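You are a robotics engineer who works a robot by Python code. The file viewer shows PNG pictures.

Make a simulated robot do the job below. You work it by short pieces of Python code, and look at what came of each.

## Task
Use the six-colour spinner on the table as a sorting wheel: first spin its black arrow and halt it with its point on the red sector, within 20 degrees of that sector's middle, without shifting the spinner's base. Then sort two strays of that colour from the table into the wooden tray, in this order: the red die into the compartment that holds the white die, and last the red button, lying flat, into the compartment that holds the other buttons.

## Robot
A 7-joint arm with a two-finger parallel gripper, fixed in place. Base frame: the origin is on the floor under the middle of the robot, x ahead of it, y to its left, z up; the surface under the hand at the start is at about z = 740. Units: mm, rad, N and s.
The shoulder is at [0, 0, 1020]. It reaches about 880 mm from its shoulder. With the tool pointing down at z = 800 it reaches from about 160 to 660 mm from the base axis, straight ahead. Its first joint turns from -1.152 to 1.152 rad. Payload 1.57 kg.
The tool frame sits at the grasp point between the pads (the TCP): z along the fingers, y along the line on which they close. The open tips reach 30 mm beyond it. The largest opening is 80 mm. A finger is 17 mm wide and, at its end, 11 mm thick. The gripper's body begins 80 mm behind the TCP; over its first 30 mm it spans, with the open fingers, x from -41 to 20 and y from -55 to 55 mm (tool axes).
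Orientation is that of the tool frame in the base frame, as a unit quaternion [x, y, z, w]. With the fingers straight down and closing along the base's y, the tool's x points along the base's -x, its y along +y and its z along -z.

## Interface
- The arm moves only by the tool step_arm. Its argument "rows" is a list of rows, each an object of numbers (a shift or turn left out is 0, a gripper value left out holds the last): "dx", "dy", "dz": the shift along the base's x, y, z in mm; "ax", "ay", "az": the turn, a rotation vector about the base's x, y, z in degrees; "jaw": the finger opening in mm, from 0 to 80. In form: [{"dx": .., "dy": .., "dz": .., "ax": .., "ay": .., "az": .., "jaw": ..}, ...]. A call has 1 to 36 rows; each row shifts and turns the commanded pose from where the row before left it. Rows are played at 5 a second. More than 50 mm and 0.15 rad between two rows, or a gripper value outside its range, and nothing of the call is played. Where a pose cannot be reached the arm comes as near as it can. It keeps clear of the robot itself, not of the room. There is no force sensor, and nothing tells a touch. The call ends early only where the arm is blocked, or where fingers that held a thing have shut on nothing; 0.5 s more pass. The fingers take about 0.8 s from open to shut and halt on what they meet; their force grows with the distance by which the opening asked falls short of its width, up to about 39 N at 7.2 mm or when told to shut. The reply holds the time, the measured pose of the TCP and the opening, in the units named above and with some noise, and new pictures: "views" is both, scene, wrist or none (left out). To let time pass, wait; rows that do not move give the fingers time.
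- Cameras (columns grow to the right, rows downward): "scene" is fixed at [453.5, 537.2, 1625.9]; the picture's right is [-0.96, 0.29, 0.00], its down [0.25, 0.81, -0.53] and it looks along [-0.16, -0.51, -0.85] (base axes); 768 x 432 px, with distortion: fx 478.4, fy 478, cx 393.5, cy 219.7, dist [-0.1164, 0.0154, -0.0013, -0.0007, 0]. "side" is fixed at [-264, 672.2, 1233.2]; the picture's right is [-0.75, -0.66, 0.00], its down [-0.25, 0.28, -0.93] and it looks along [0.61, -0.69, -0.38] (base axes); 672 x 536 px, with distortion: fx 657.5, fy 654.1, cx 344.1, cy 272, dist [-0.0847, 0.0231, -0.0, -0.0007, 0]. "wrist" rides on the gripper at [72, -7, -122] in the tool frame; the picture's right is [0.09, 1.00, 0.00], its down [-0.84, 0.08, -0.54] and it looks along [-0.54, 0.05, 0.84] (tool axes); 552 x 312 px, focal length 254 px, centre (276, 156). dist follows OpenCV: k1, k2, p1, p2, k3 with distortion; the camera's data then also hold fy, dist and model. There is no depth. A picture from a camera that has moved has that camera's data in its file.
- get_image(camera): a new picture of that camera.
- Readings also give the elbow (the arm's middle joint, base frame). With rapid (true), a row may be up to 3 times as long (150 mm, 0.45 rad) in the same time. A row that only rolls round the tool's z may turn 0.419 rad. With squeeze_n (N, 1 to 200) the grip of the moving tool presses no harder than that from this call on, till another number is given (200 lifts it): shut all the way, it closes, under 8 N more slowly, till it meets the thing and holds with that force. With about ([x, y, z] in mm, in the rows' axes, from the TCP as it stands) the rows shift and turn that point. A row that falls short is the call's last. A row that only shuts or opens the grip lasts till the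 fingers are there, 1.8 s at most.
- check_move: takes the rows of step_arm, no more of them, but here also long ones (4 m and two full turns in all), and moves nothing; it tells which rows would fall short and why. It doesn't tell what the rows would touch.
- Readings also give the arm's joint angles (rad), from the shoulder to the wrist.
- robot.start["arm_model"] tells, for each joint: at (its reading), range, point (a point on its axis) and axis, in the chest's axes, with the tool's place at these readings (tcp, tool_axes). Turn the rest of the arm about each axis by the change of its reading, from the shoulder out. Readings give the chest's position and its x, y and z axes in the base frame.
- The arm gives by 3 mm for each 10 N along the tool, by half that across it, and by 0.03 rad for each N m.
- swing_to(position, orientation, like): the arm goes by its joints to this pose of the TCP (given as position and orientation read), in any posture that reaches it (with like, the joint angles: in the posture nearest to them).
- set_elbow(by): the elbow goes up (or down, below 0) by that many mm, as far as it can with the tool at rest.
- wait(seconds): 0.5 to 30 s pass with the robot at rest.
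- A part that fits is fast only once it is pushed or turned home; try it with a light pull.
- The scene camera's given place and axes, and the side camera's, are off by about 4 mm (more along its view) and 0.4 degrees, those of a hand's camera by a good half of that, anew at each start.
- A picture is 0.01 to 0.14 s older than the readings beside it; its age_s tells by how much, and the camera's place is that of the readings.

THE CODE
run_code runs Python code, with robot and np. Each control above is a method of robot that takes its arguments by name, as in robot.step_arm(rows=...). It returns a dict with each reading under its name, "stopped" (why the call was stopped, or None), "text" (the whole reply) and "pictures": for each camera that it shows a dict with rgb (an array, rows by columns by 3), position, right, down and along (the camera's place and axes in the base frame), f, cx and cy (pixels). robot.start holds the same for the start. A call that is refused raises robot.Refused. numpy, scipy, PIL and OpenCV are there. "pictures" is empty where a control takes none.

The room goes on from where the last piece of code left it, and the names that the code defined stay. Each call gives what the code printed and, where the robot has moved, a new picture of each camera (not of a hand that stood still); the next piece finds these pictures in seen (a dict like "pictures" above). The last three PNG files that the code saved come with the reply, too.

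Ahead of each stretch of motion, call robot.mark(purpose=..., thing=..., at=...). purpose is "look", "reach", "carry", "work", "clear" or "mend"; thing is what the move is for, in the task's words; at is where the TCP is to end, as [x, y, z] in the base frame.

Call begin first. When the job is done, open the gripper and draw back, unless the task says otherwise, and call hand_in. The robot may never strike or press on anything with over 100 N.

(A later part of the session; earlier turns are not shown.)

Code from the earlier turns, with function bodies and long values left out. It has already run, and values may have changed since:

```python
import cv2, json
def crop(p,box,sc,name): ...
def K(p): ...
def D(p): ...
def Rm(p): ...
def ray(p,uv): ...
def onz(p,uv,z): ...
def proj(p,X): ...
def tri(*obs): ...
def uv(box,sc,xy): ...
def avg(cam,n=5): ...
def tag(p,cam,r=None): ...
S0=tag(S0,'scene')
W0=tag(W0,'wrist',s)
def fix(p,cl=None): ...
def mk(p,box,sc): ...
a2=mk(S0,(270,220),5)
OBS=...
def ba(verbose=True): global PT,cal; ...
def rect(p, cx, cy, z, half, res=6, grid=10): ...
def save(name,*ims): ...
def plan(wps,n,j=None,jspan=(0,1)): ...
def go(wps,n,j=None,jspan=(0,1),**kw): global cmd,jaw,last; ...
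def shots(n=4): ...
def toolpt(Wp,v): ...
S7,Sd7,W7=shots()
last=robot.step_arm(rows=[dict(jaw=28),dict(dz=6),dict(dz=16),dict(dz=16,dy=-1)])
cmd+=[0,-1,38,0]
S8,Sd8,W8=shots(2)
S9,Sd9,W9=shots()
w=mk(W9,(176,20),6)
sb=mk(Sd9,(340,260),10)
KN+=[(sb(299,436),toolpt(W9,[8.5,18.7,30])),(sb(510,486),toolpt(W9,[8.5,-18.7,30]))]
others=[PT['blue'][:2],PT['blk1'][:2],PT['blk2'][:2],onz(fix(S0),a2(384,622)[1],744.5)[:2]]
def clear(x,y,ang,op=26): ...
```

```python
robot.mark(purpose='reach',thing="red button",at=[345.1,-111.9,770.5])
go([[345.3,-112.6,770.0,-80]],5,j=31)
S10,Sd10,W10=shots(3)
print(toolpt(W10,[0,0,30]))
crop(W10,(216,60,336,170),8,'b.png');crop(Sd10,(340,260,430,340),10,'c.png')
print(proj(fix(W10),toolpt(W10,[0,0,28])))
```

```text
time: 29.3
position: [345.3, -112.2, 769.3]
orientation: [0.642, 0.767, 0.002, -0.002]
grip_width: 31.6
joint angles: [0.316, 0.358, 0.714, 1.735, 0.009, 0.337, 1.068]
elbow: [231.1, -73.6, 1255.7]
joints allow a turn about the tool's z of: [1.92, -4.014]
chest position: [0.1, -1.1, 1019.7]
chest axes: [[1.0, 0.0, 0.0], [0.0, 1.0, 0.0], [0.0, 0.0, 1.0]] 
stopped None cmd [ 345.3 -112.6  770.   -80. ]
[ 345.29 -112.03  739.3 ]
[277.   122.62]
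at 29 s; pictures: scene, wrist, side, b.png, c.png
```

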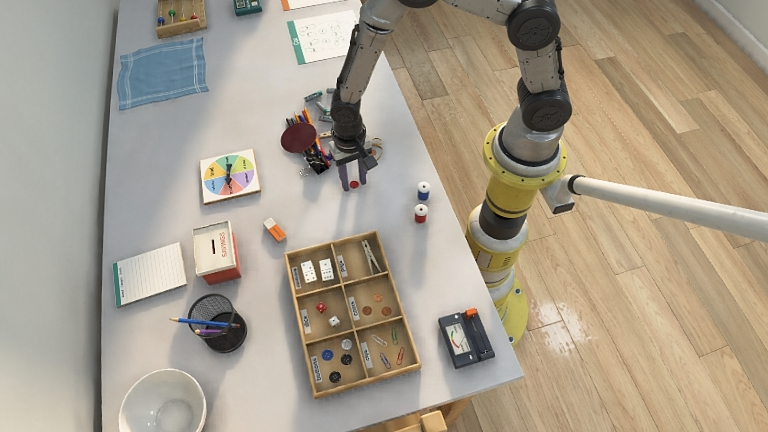

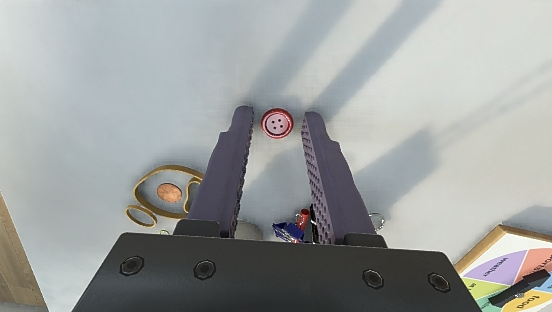

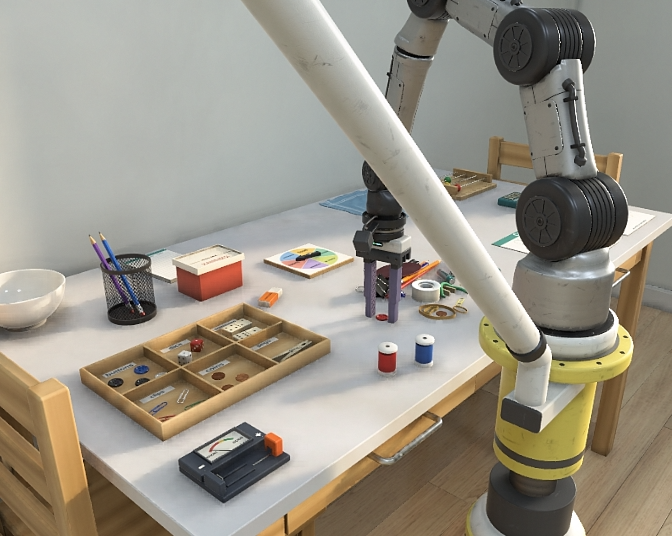

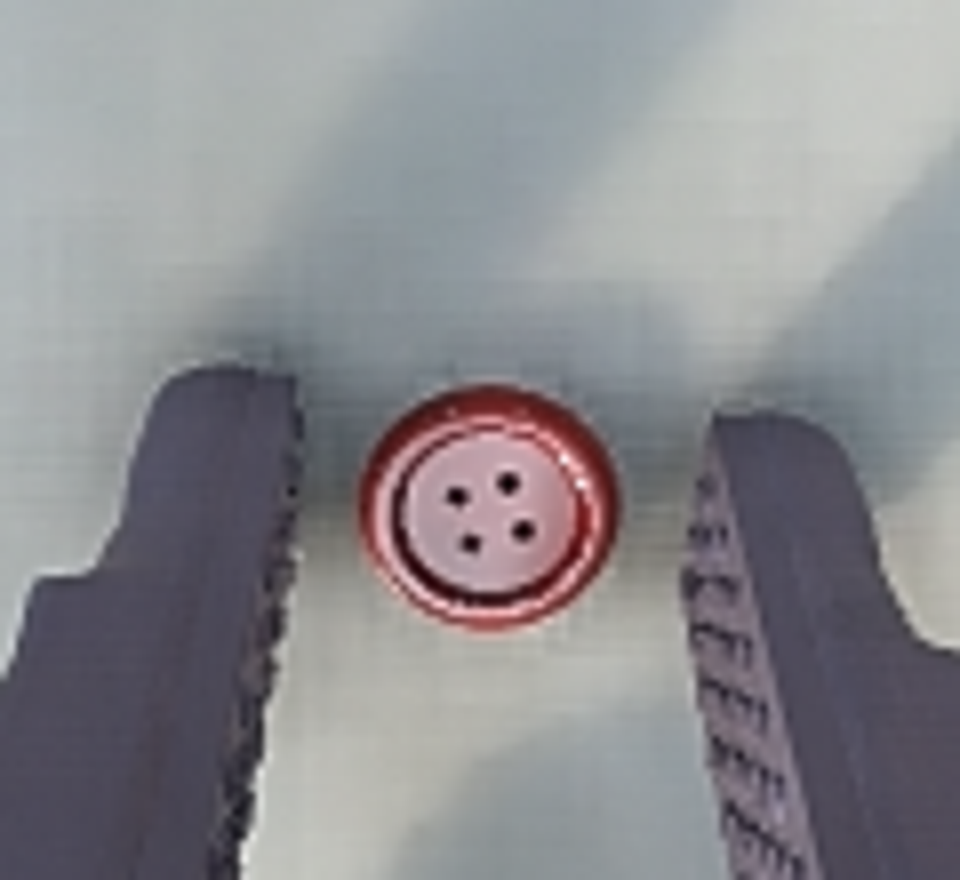

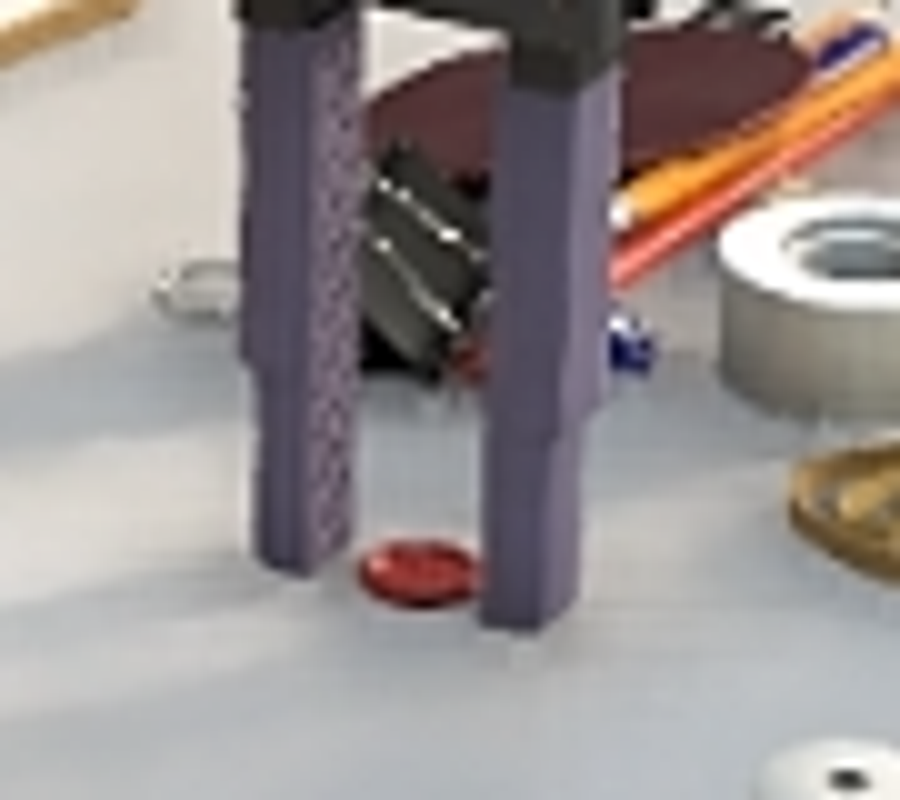

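```python
last=robot.step_arm(rows=[dict(jaw=0)],squeeze_n=7);jaw=0;print(last['text'])
S11,Sd11,W11=shots(3)
print(toolpt(W11,[0,0,30]))
crop(W11,(216,60,336,170),8,'b.png');crop(Sd11,(340,260,430,340),10,'c.png')
```

```text
time: 30.5
position: [345.3, -112.2, 769.5]
orientation: [0.642, 0.767, 0.002, -0.002]
grip_width: 21.0
joint angles: [0.316, 0.358, 0.714, 1.735, 0.009, 0.337, 1.068]
elbow: [231.1, -73.6, 1255.7]
joints allow a turn about the tool's z of: [1.92, -4.014]
chest position: [0.1, -1.1, 1019.7]
chest axes: [[1.0, 0.0, 0.0], [0.0, 1.0, 0.0], [0.0, 0.0, 1.0]]
[ 345.29 -112.03  739.5 ]
at 31 s; pictures: scene, wrist, side, b.png, c.png
```

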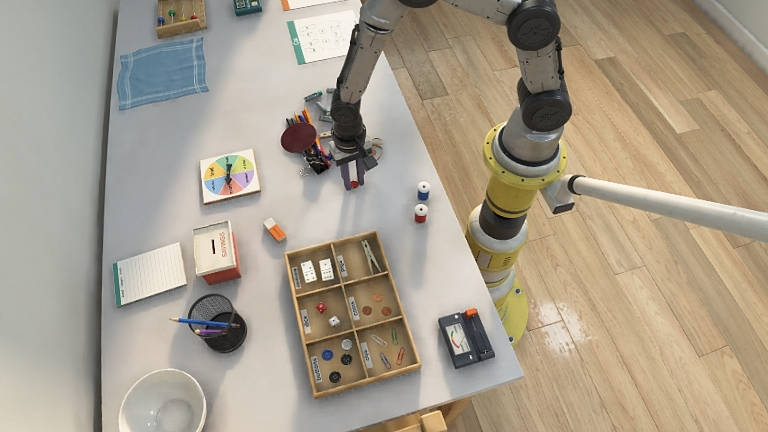

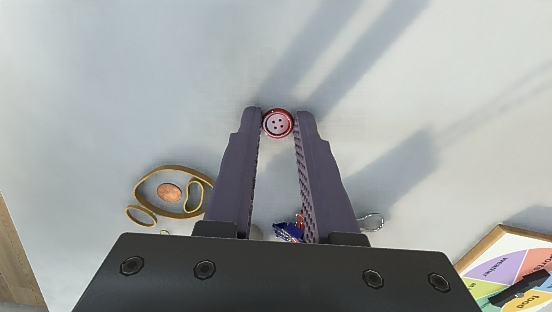

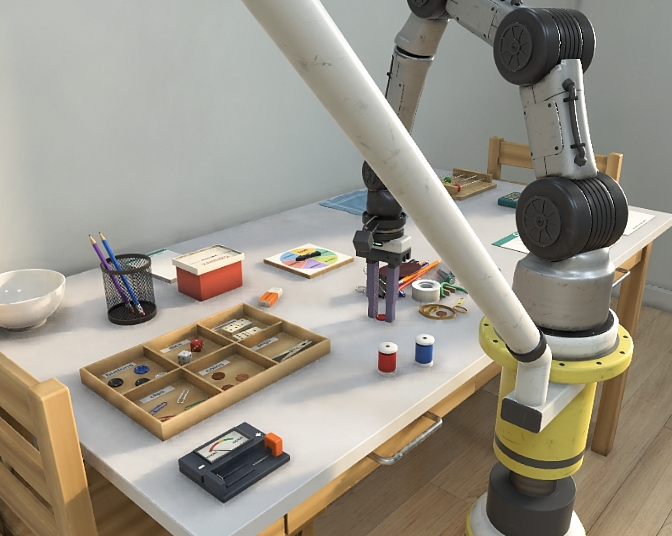

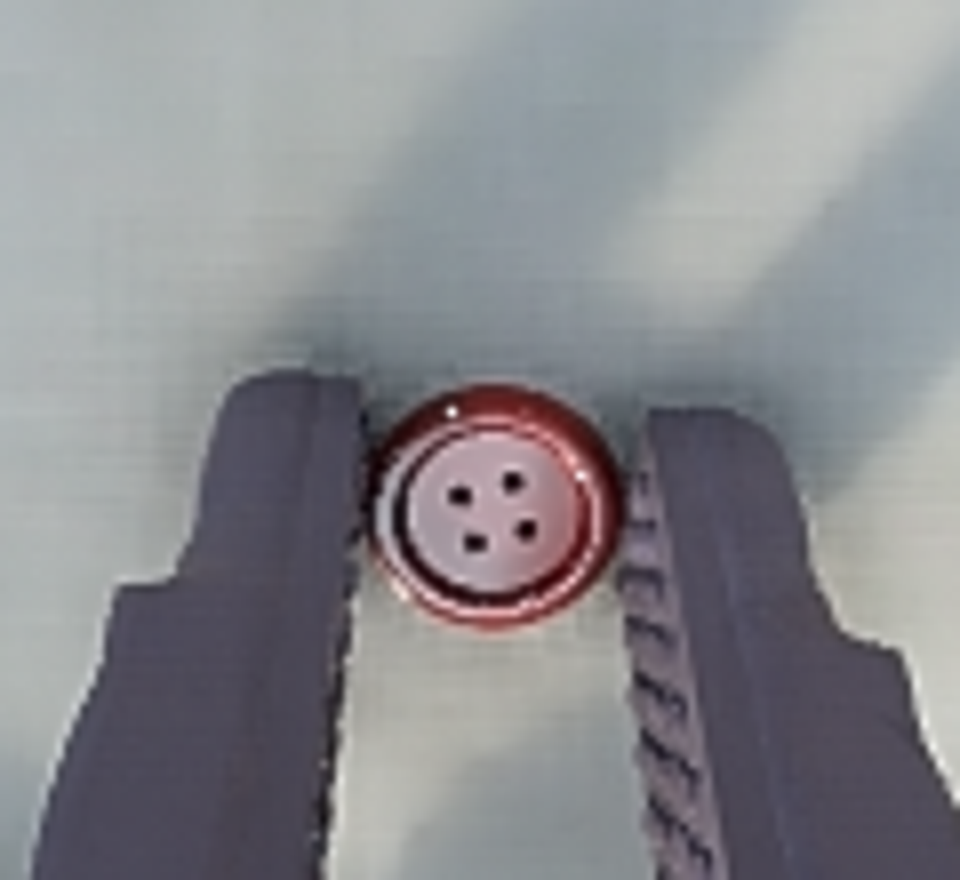

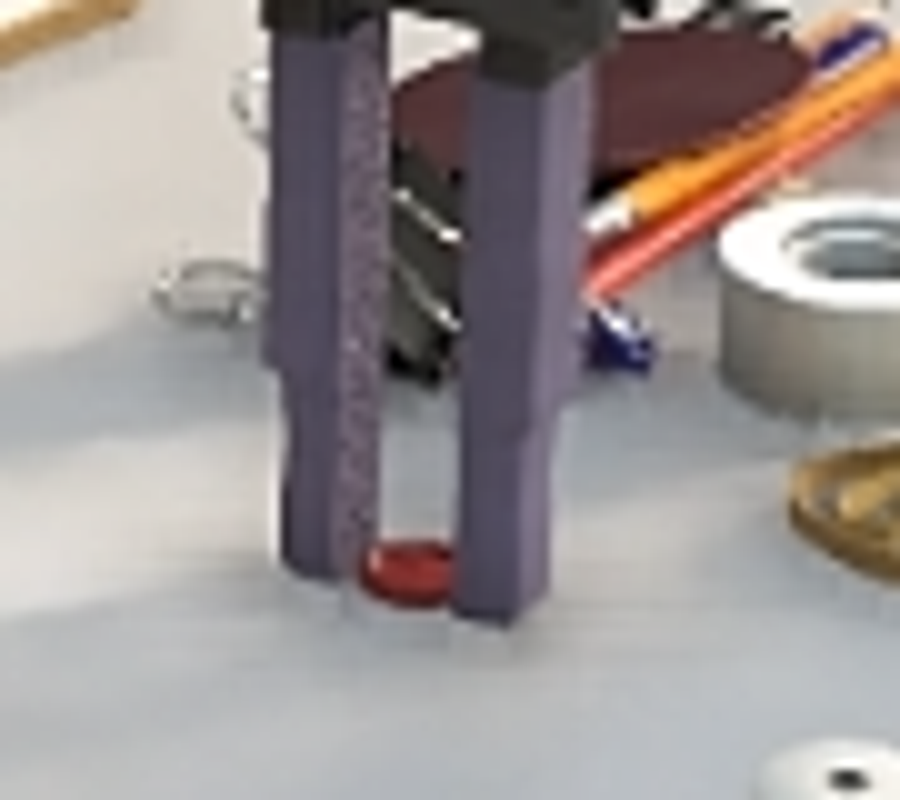

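```python
robot.mark(purpose='carry',thing="red button",at=[496.5,280.5,773])
go([[346.5,-109,798,-80],[366,-58,826,-80.5],[478,232,826,-82.5],[496.5,280.5,796,-83]],19)
S12,Sd12,W12=shots()
print(toolpt(W12,[0,0,30]))
crop(W12,(156,20,396,200),5,'b.png');crop(Sd12,(80,320,180,410),9,'c.png');save('a.png',rect(W12,485,280,745,55,8))
```

```text
time: 34.8
position: [496.7, 282.3, 796.3]
orientation: [0.662, 0.749, -0.001, 0.001]
grip_width: 21.0
joint angles: [-0.517, 0.88, 0.337, 1.026, -0.003, 0.901, 1.967]
elbow: [284.2, 160.7, 1173.6]
joints allow a turn about the tool's z of: [1.047, -4.887]
chest position: [0.1, -1.1, 1019.7]
chest axes: [[1.0, 0.0, 0.0], [0.0, 1.0, 0.0], [0.0, 0.0, 1.0]] 
stopped None cmd [496.5 280.5 796.  -83. ]
[496.71 282.22 766.3 ]
at 35 s; pictures: scene, wrist, side, b.png, c.png, a.png
```

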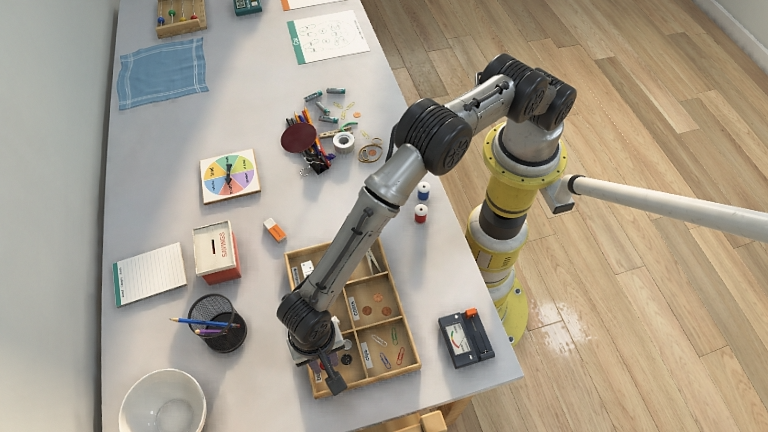

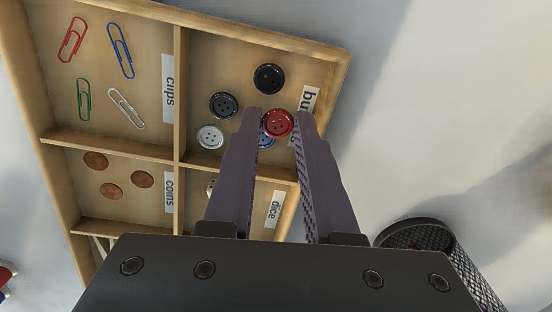

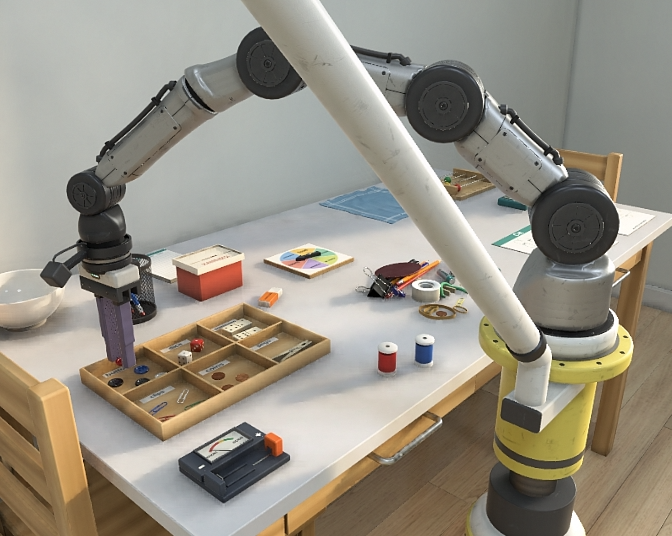

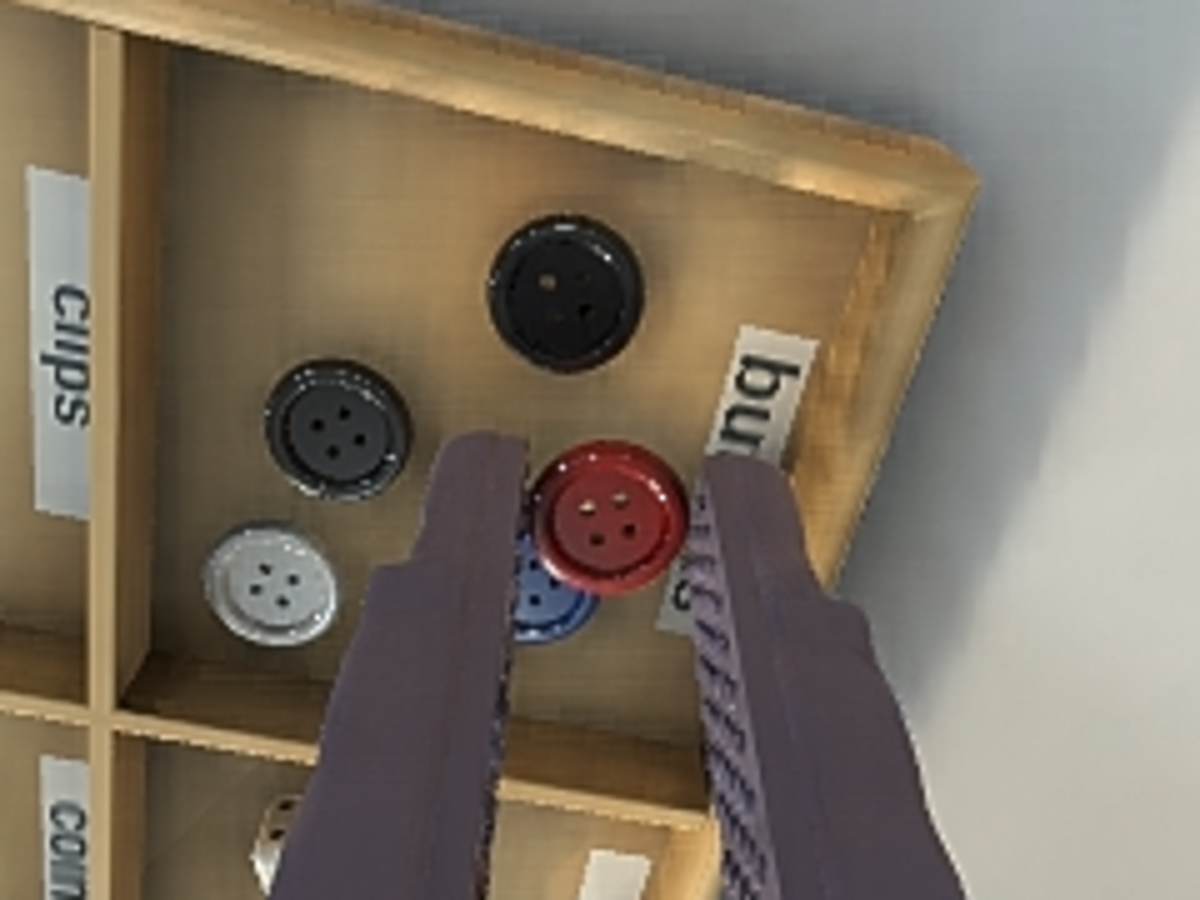

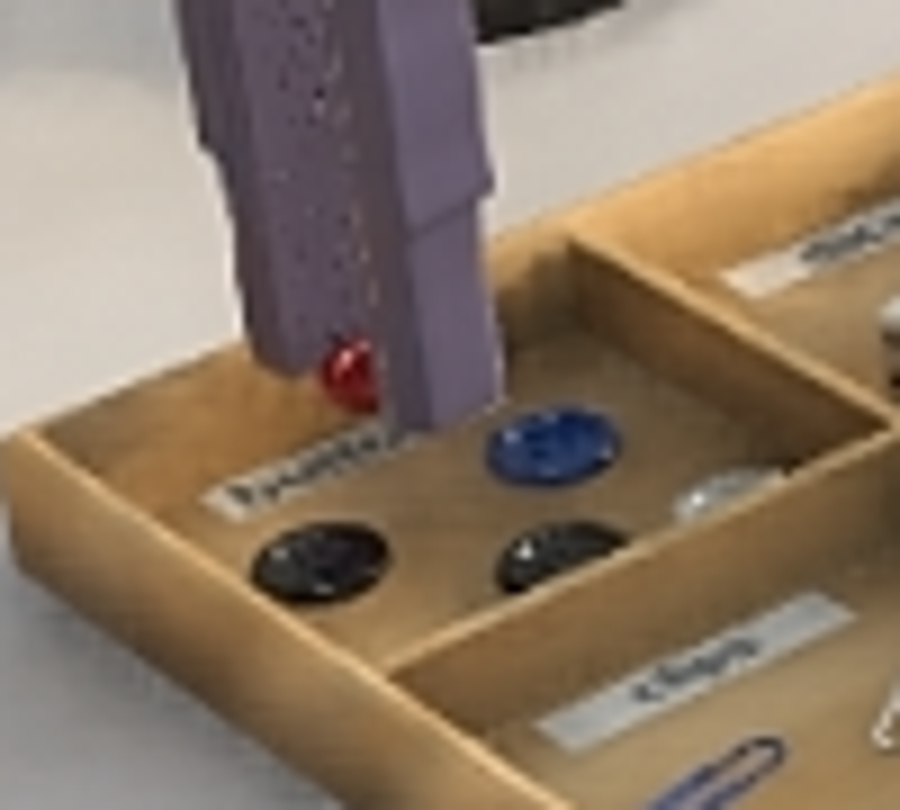

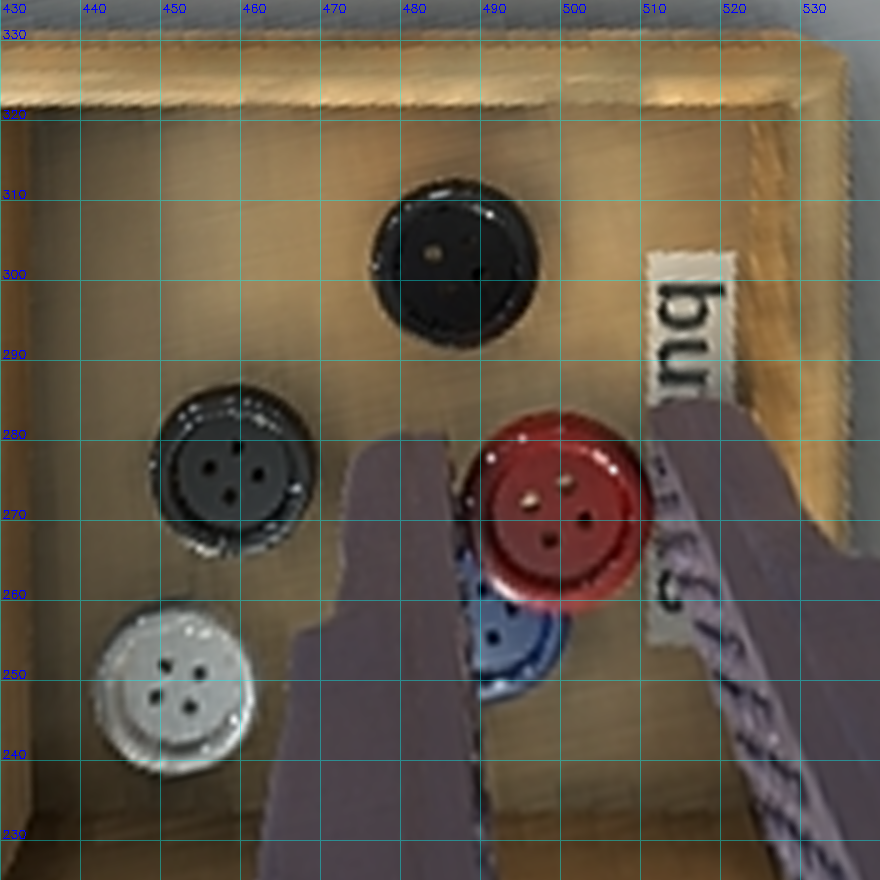

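```python
robot.mark(purpose='carry',thing="red button",at=[497,281,773])
go([[496.8,279.8,773.0,-83]],5)
S13,Sd13,W13=shots(3)
print(toolpt(W13,[0,0,30]))
crop(W13,(156,20,396,200),5,'b.png');crop(Sd13,(80,320,180,410),9,'c.png')
```

```text
time: 36.1
position: [498.5, 280.8, 775.9]
orientation: [0.662, 0.749, 0.0, 0.002]
grip_width: 21.0
joint angles: [-0.515, 0.911, 0.349, 1.014, -0.003, 0.864, 1.965]
elbow: [287.4, 164.0, 1161.4]
joints allow a turn about the tool's z of: [1.047, -4.887]
chest position: [0.1, -1.1, 1019.7]
chest axes: [[1.0, 0.0, 0.0], [0.0, 1.0, 0.0], [0.0, 0.0, 1.0]] 
stopped None cmd [496.8 279.8 773.  -83. ]
[498.59 280.72 745.9 ]
at 36 s; pictures: scene, wrist, side, b.png, c.png
```

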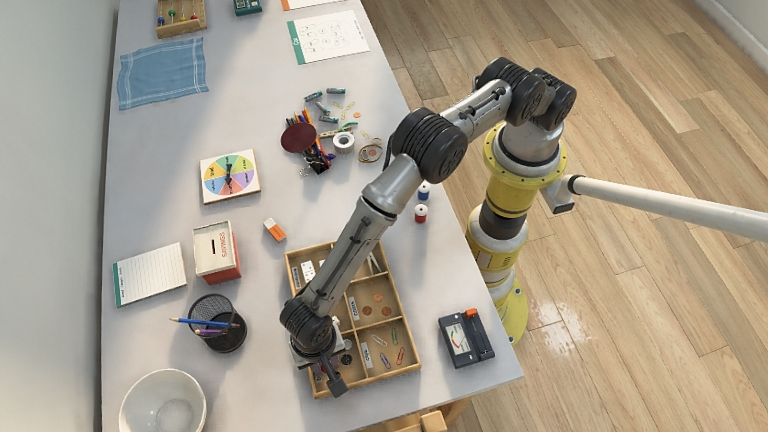

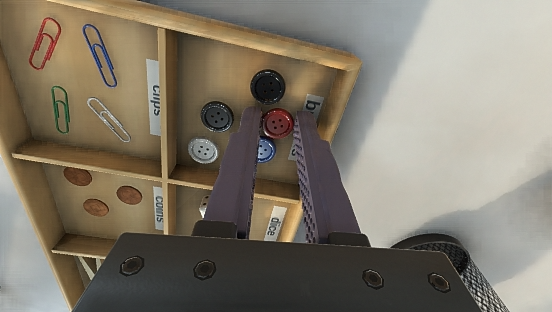

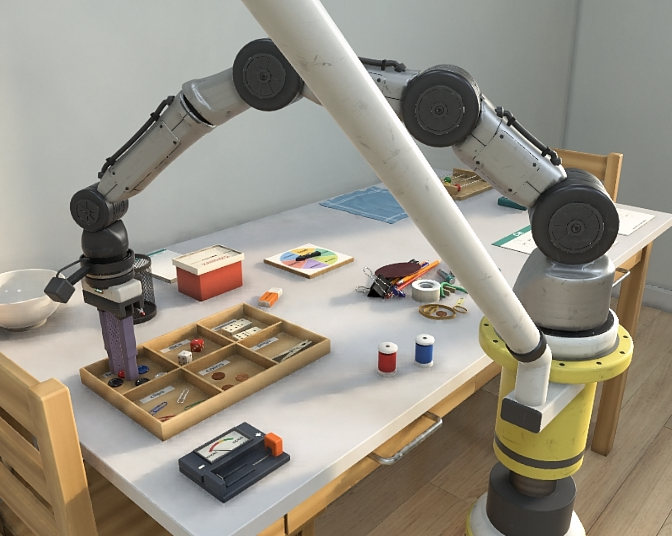

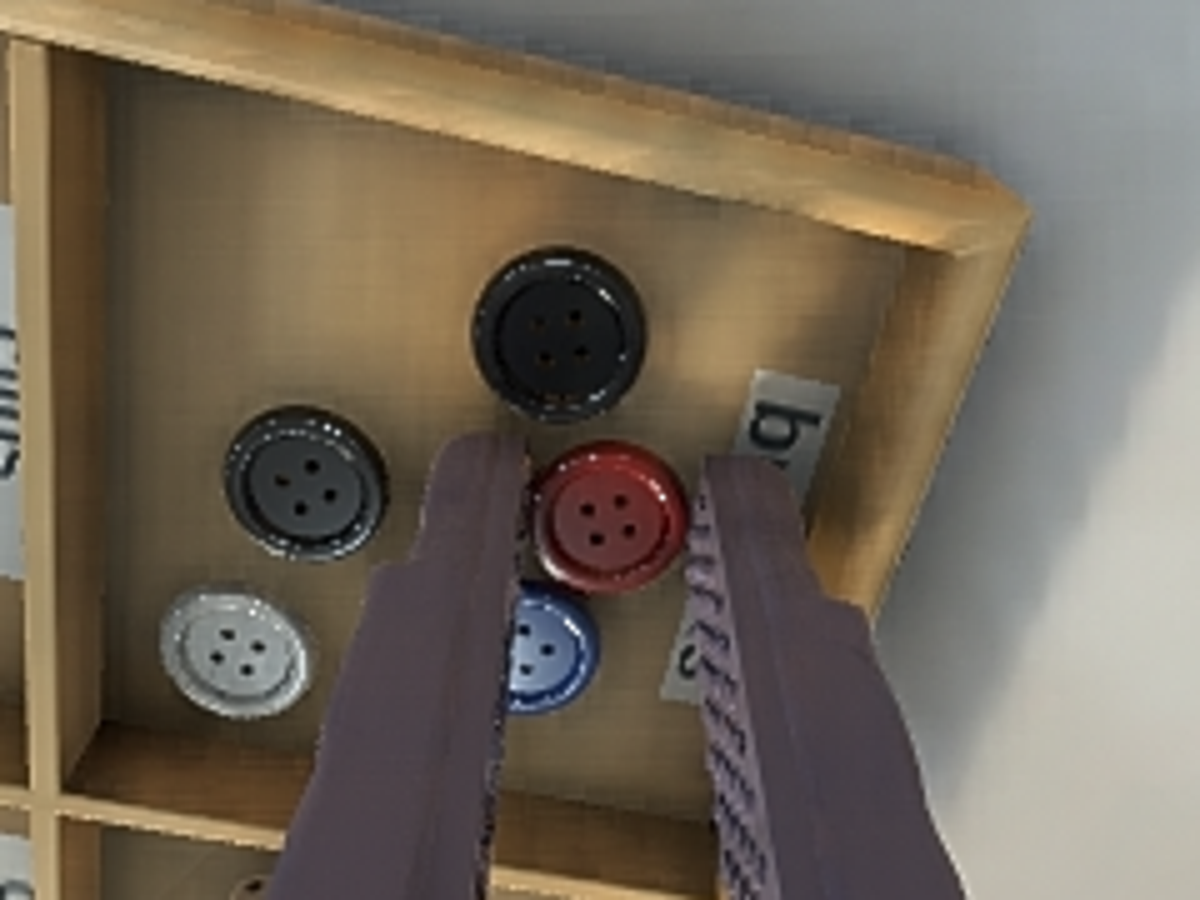

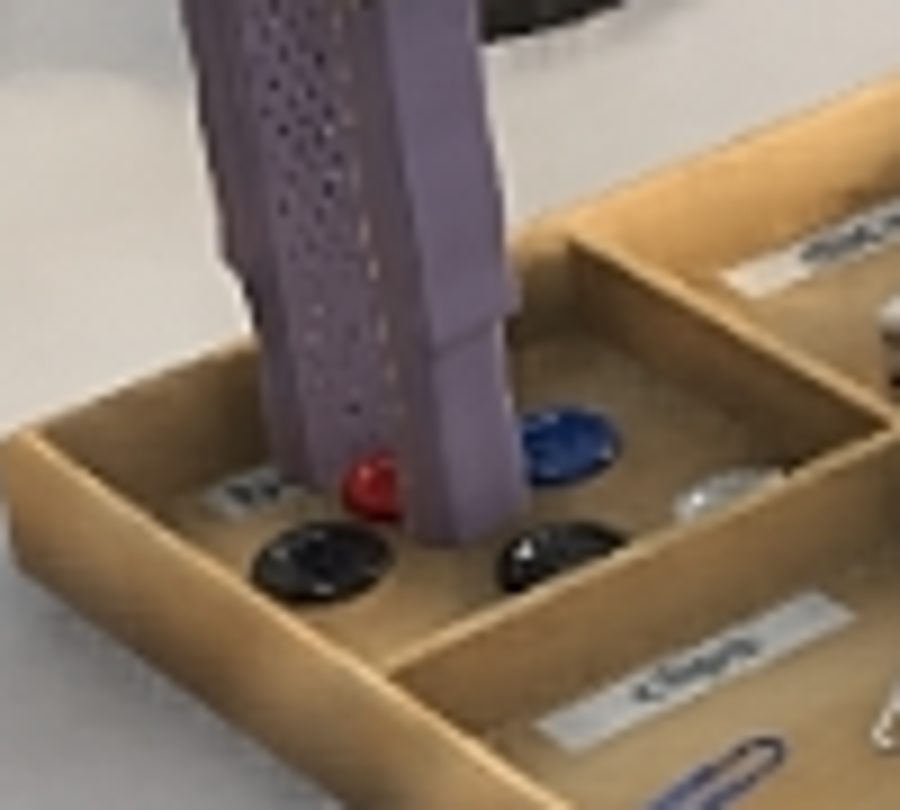

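```python
w=mk(W13,(156,20),5);q=fix(W13)
for n,xy in {'blk1':(560,337),'blk2':(305,488),'white':(237,652),'blue':(524,649)}.items(): print(n,onz(q,w(*xy)[1],745))
print('red',onz(q,w(608,521)[1],748.6),onz(q,w(608,521)[1],745.5))
print('side-pred tips',[ (proj(fix(Sd13),toolpt(W13,v))-[80,320]+.5)*9 for v in([8.5,-10.5,30],[8.5,-21.5,30],[-8.5,-21.5,30],[8.5,10.5,30])])
def ov(p,z):
    im=rect(p,495,280,z,40,10)
    for sgn in(1,-1):
        pts=np.array([toolpt(W13,[a_,sgn*b_,30])[:2] for a_,b_ in((8.5,10.5),(8.5,21.5),(-8.5,21.5),(-8.5,10.5))])
        cv2.polylines(im,[np.c_[(pts[:,0]-455)*10,(320-pts[:,1])*10].astype(np.int32)],True,(0,255,0),1)
    return im
save('a.png',ov(W13,745),ov(S0,744.5))
```

```text
blk1 [485.82 302.38 745.  ]
blk2 [457.97 276.2  745.  ]
white [451.12 249.54 745.  ]
blue [489.71 258.6  745.  ]
red [496.33 281.75 748.6 ] [496.68 280.3  745.5 ]
side-pred tips [array([395.32, 516.26]), array([440.88, 538.2 ]), array([527.95, 491.64]), array([310.05, 475.12])]
at 36 s; pictures: a.png
```

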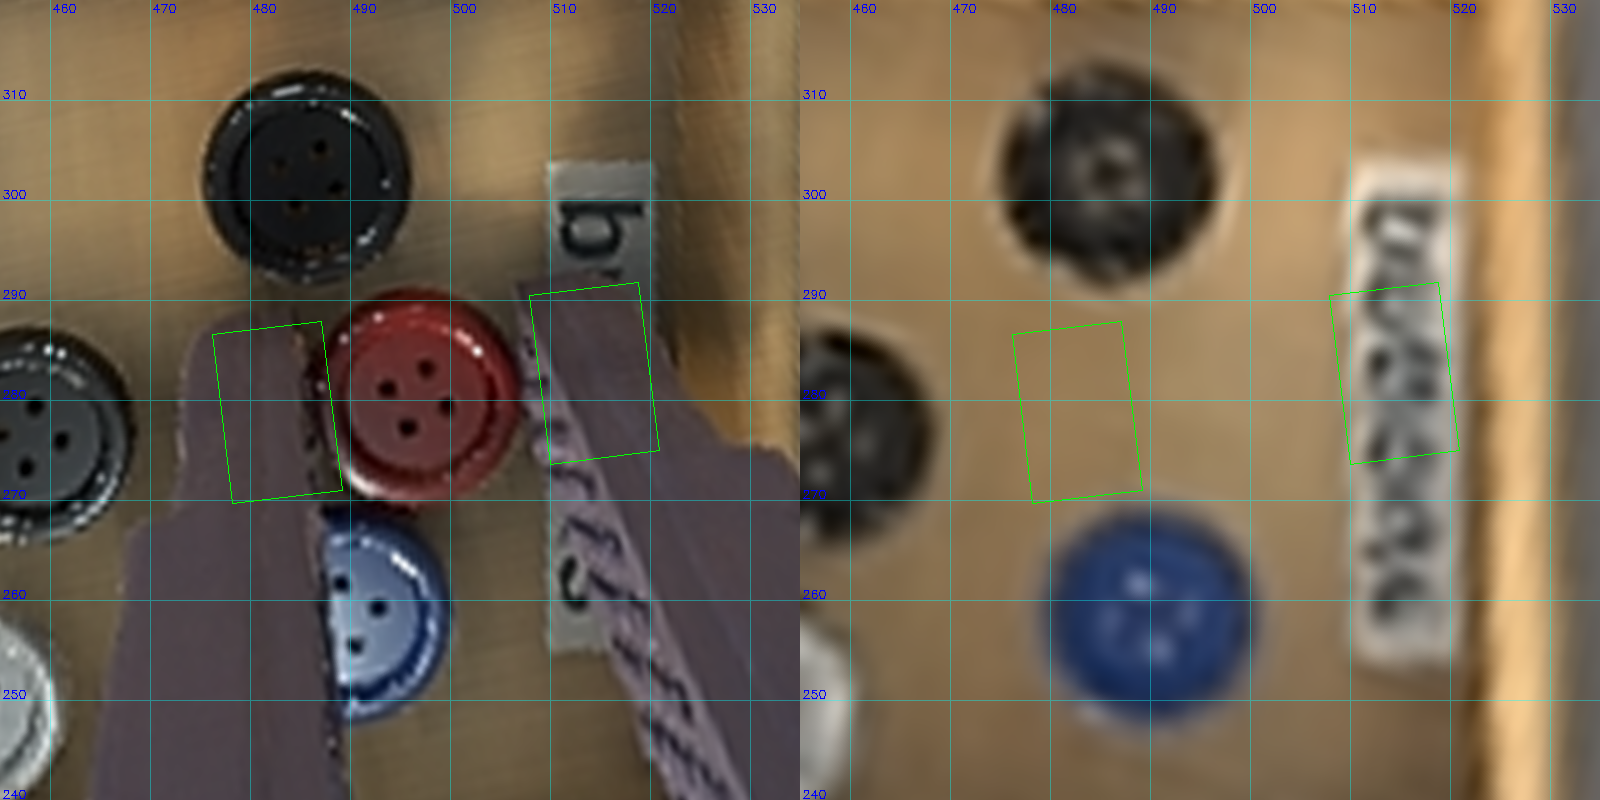

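```python
Rct=Rm(W0)@W0['Rt'];pc=W0['Rt'].T@(W0['position']-W0['tcp'])
def tcp_from(Wp):
    Rt=Rm(Wp).T@Rct;return Wp['position']-Rt@pc
for Wp in(W10,W11,W12,W13): print(tcp_from(Wp),Wp['tcp'])
print(tcp_from(robot.get_image(camera='wrist')['pictures']['wrist']))
```

```text
[ 345.14 -111.66  767.99] [ 345.3 -112.2  769.3]
[ 345.18 -111.66  768.19] [ 345.3 -112.2  769.5]
[496.8  282.72 794.32] [496.7 282.3 796.3]
[496.16 281.86 772.74] [498.5 280.8 775.9]
[496.16 281.86 772.74]
at 36 s; pictures: none, as the robot has not moved
```

```python
robot.mark(purpose='carry',thing="red button",at=[496.8,281,772.5])
last=robot.step_arm(rows=[dict(dz=-1.3)]);cmd+=[0,0,-1.3,0];print(last['position'])
robot.mark(purpose='clear',thing="red button",at=[470,240,900])
jaw=25.5
rows,Q=plan([[496.8,279.8,806,-83],[470,240,900,-83]],9,j=60,jspan=(0.5,1))
last=robot.step_arm(rows=[dict(jaw=25.5)]+rows);cmd=Q[-1].copy();jaw=60;print(last['text'])
S14,Sd14,W14=shots()
crop(W14,(0,0,552,312),3,'b.png');crop(Sd14,(70,300,250,420),6,'c.png');save('a.png',rect(S0,621,-220,754,80,5),rect(S14,621,-220,754,80,5))
```

```text
[498.5, 280.8, 775.9]
time: 39.1
position: [470.5, 239.5, 900.4]
orientation: [0.662, 0.749, 0.0, 0.001]
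grip_width: 59.8
joint angles: [-0.473, 0.595, 0.346, 1.22, 0.0, 0.981, 1.92]
elbow: [241.3, 121.5, 1257.0]
joints allow a turn about the tool's z of: [1.047, -4.887]
chest position: [0.1, -1.1, 1019.7]
chest axes: [[1.0, 0.0, 0.0], [0.0, 1.0, 0.0], [0.0, 0.0, 1.0]]
at 39 s; pictures: scene, wrist, side, b.png, c.png, a.png
```

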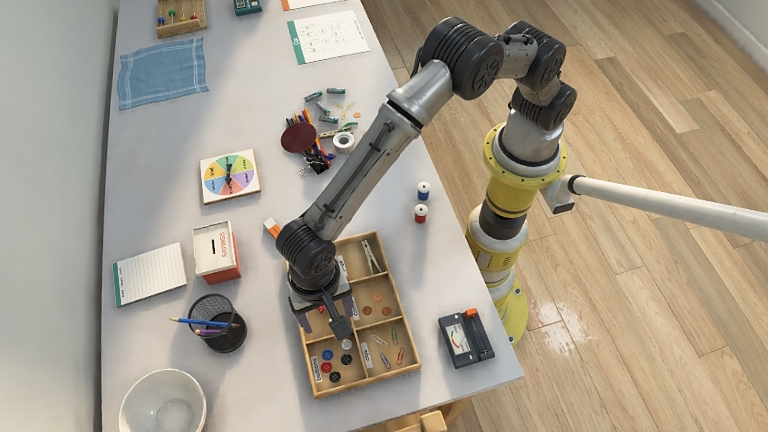

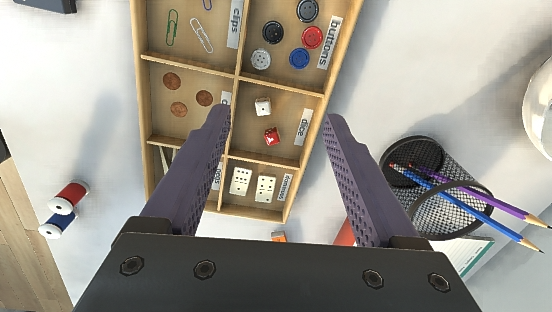

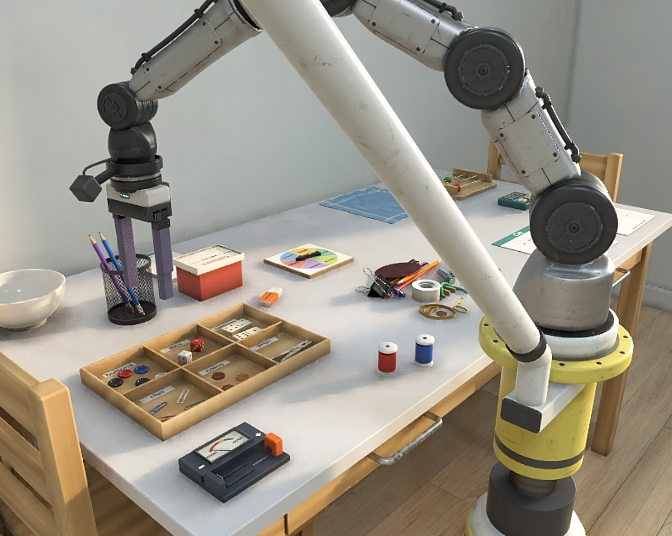

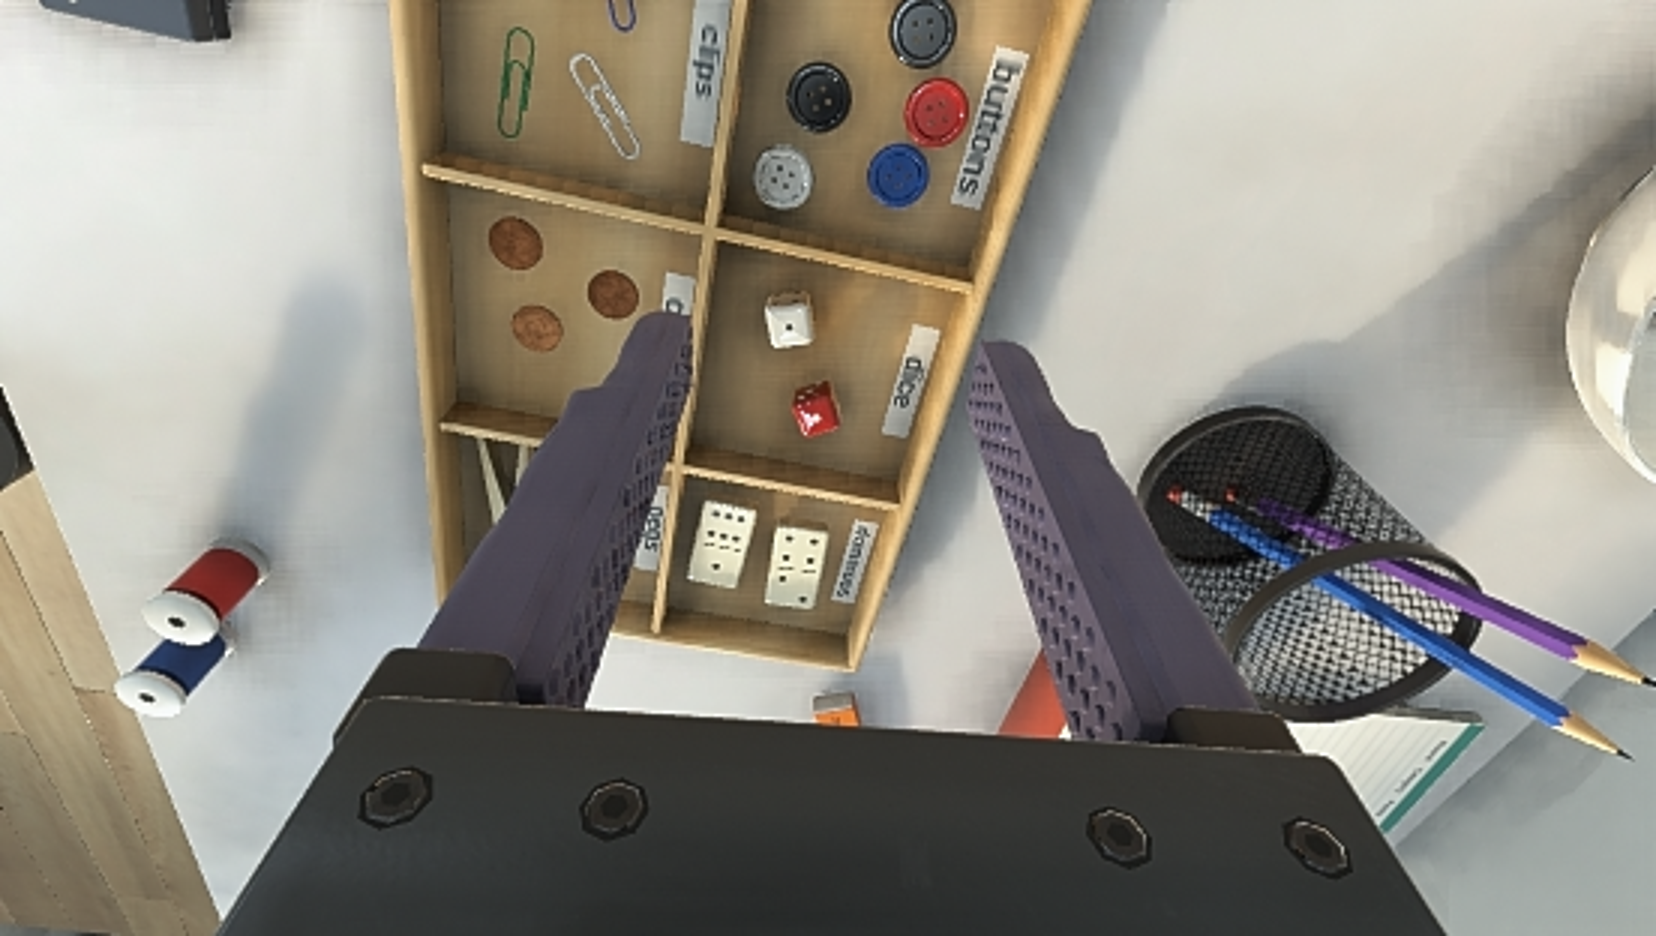

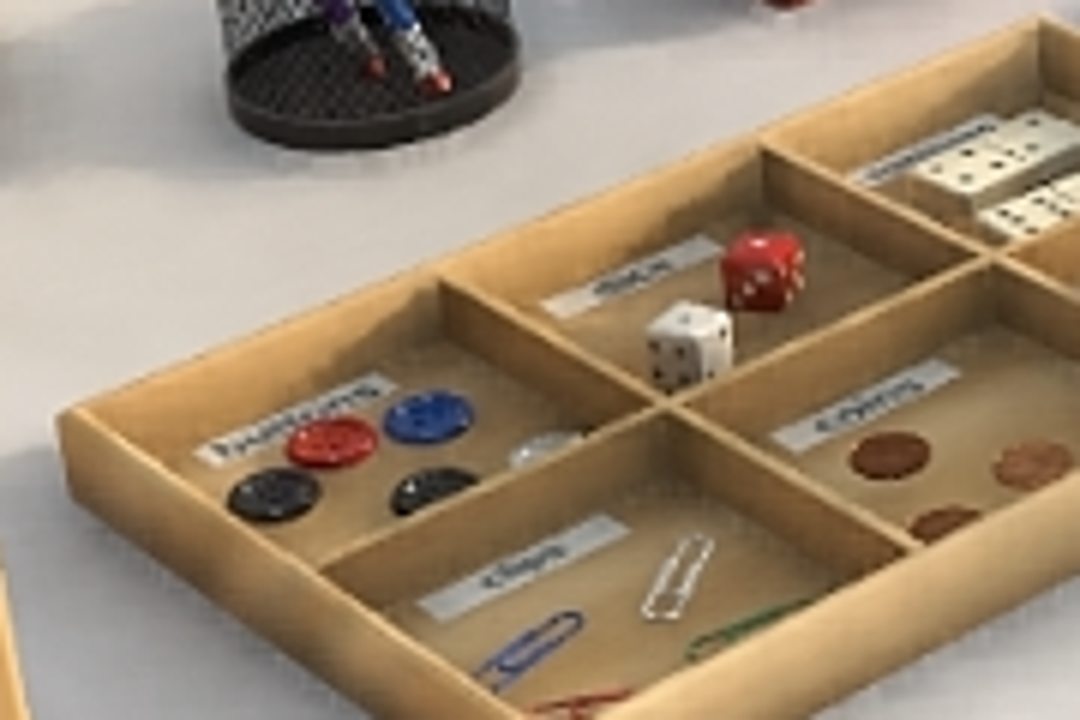

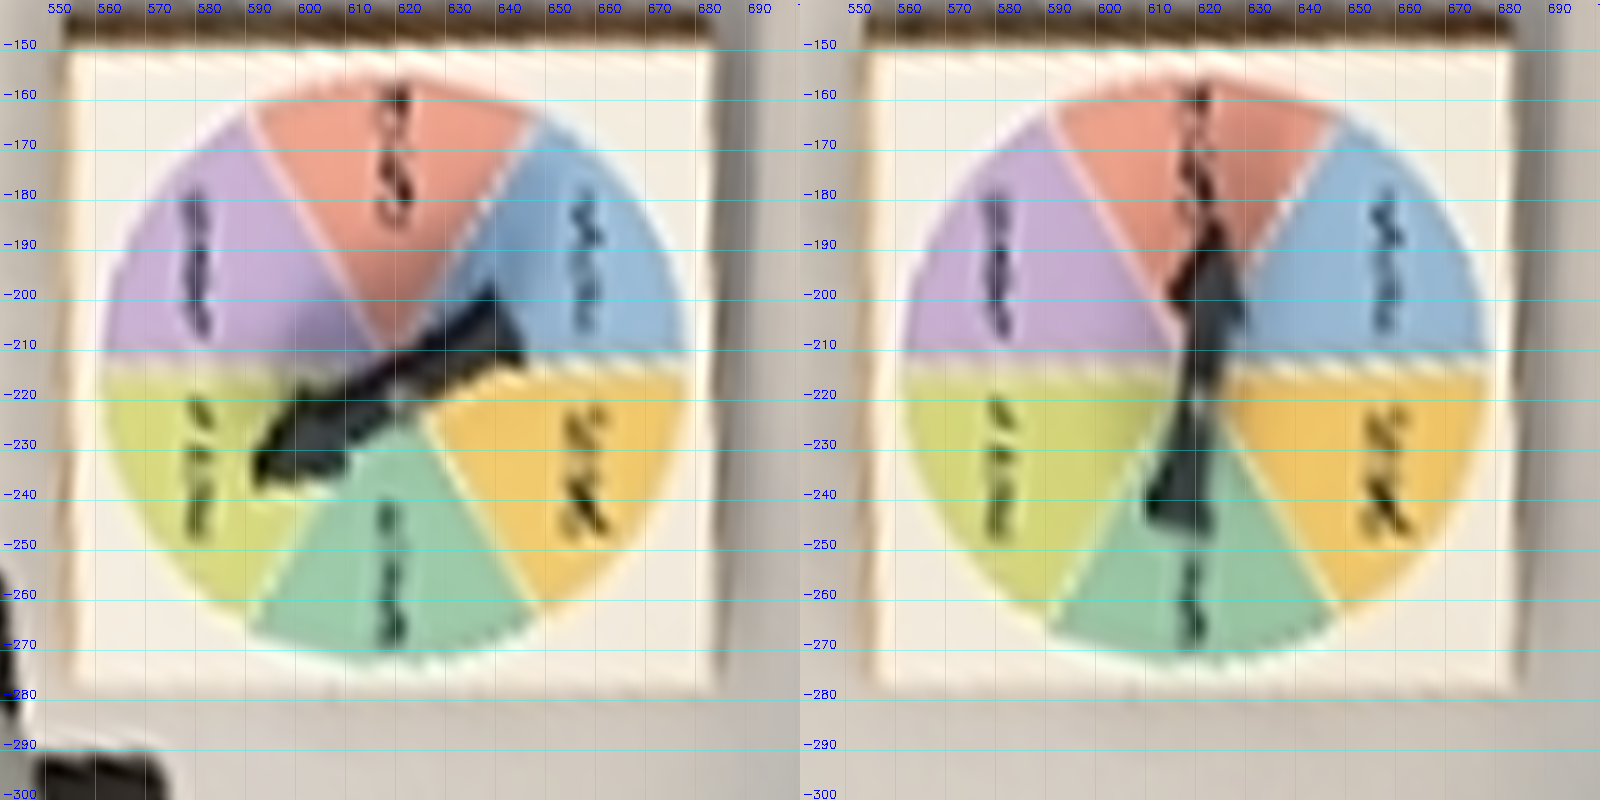

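Request:
hand_in()

```text
Handed in.
```

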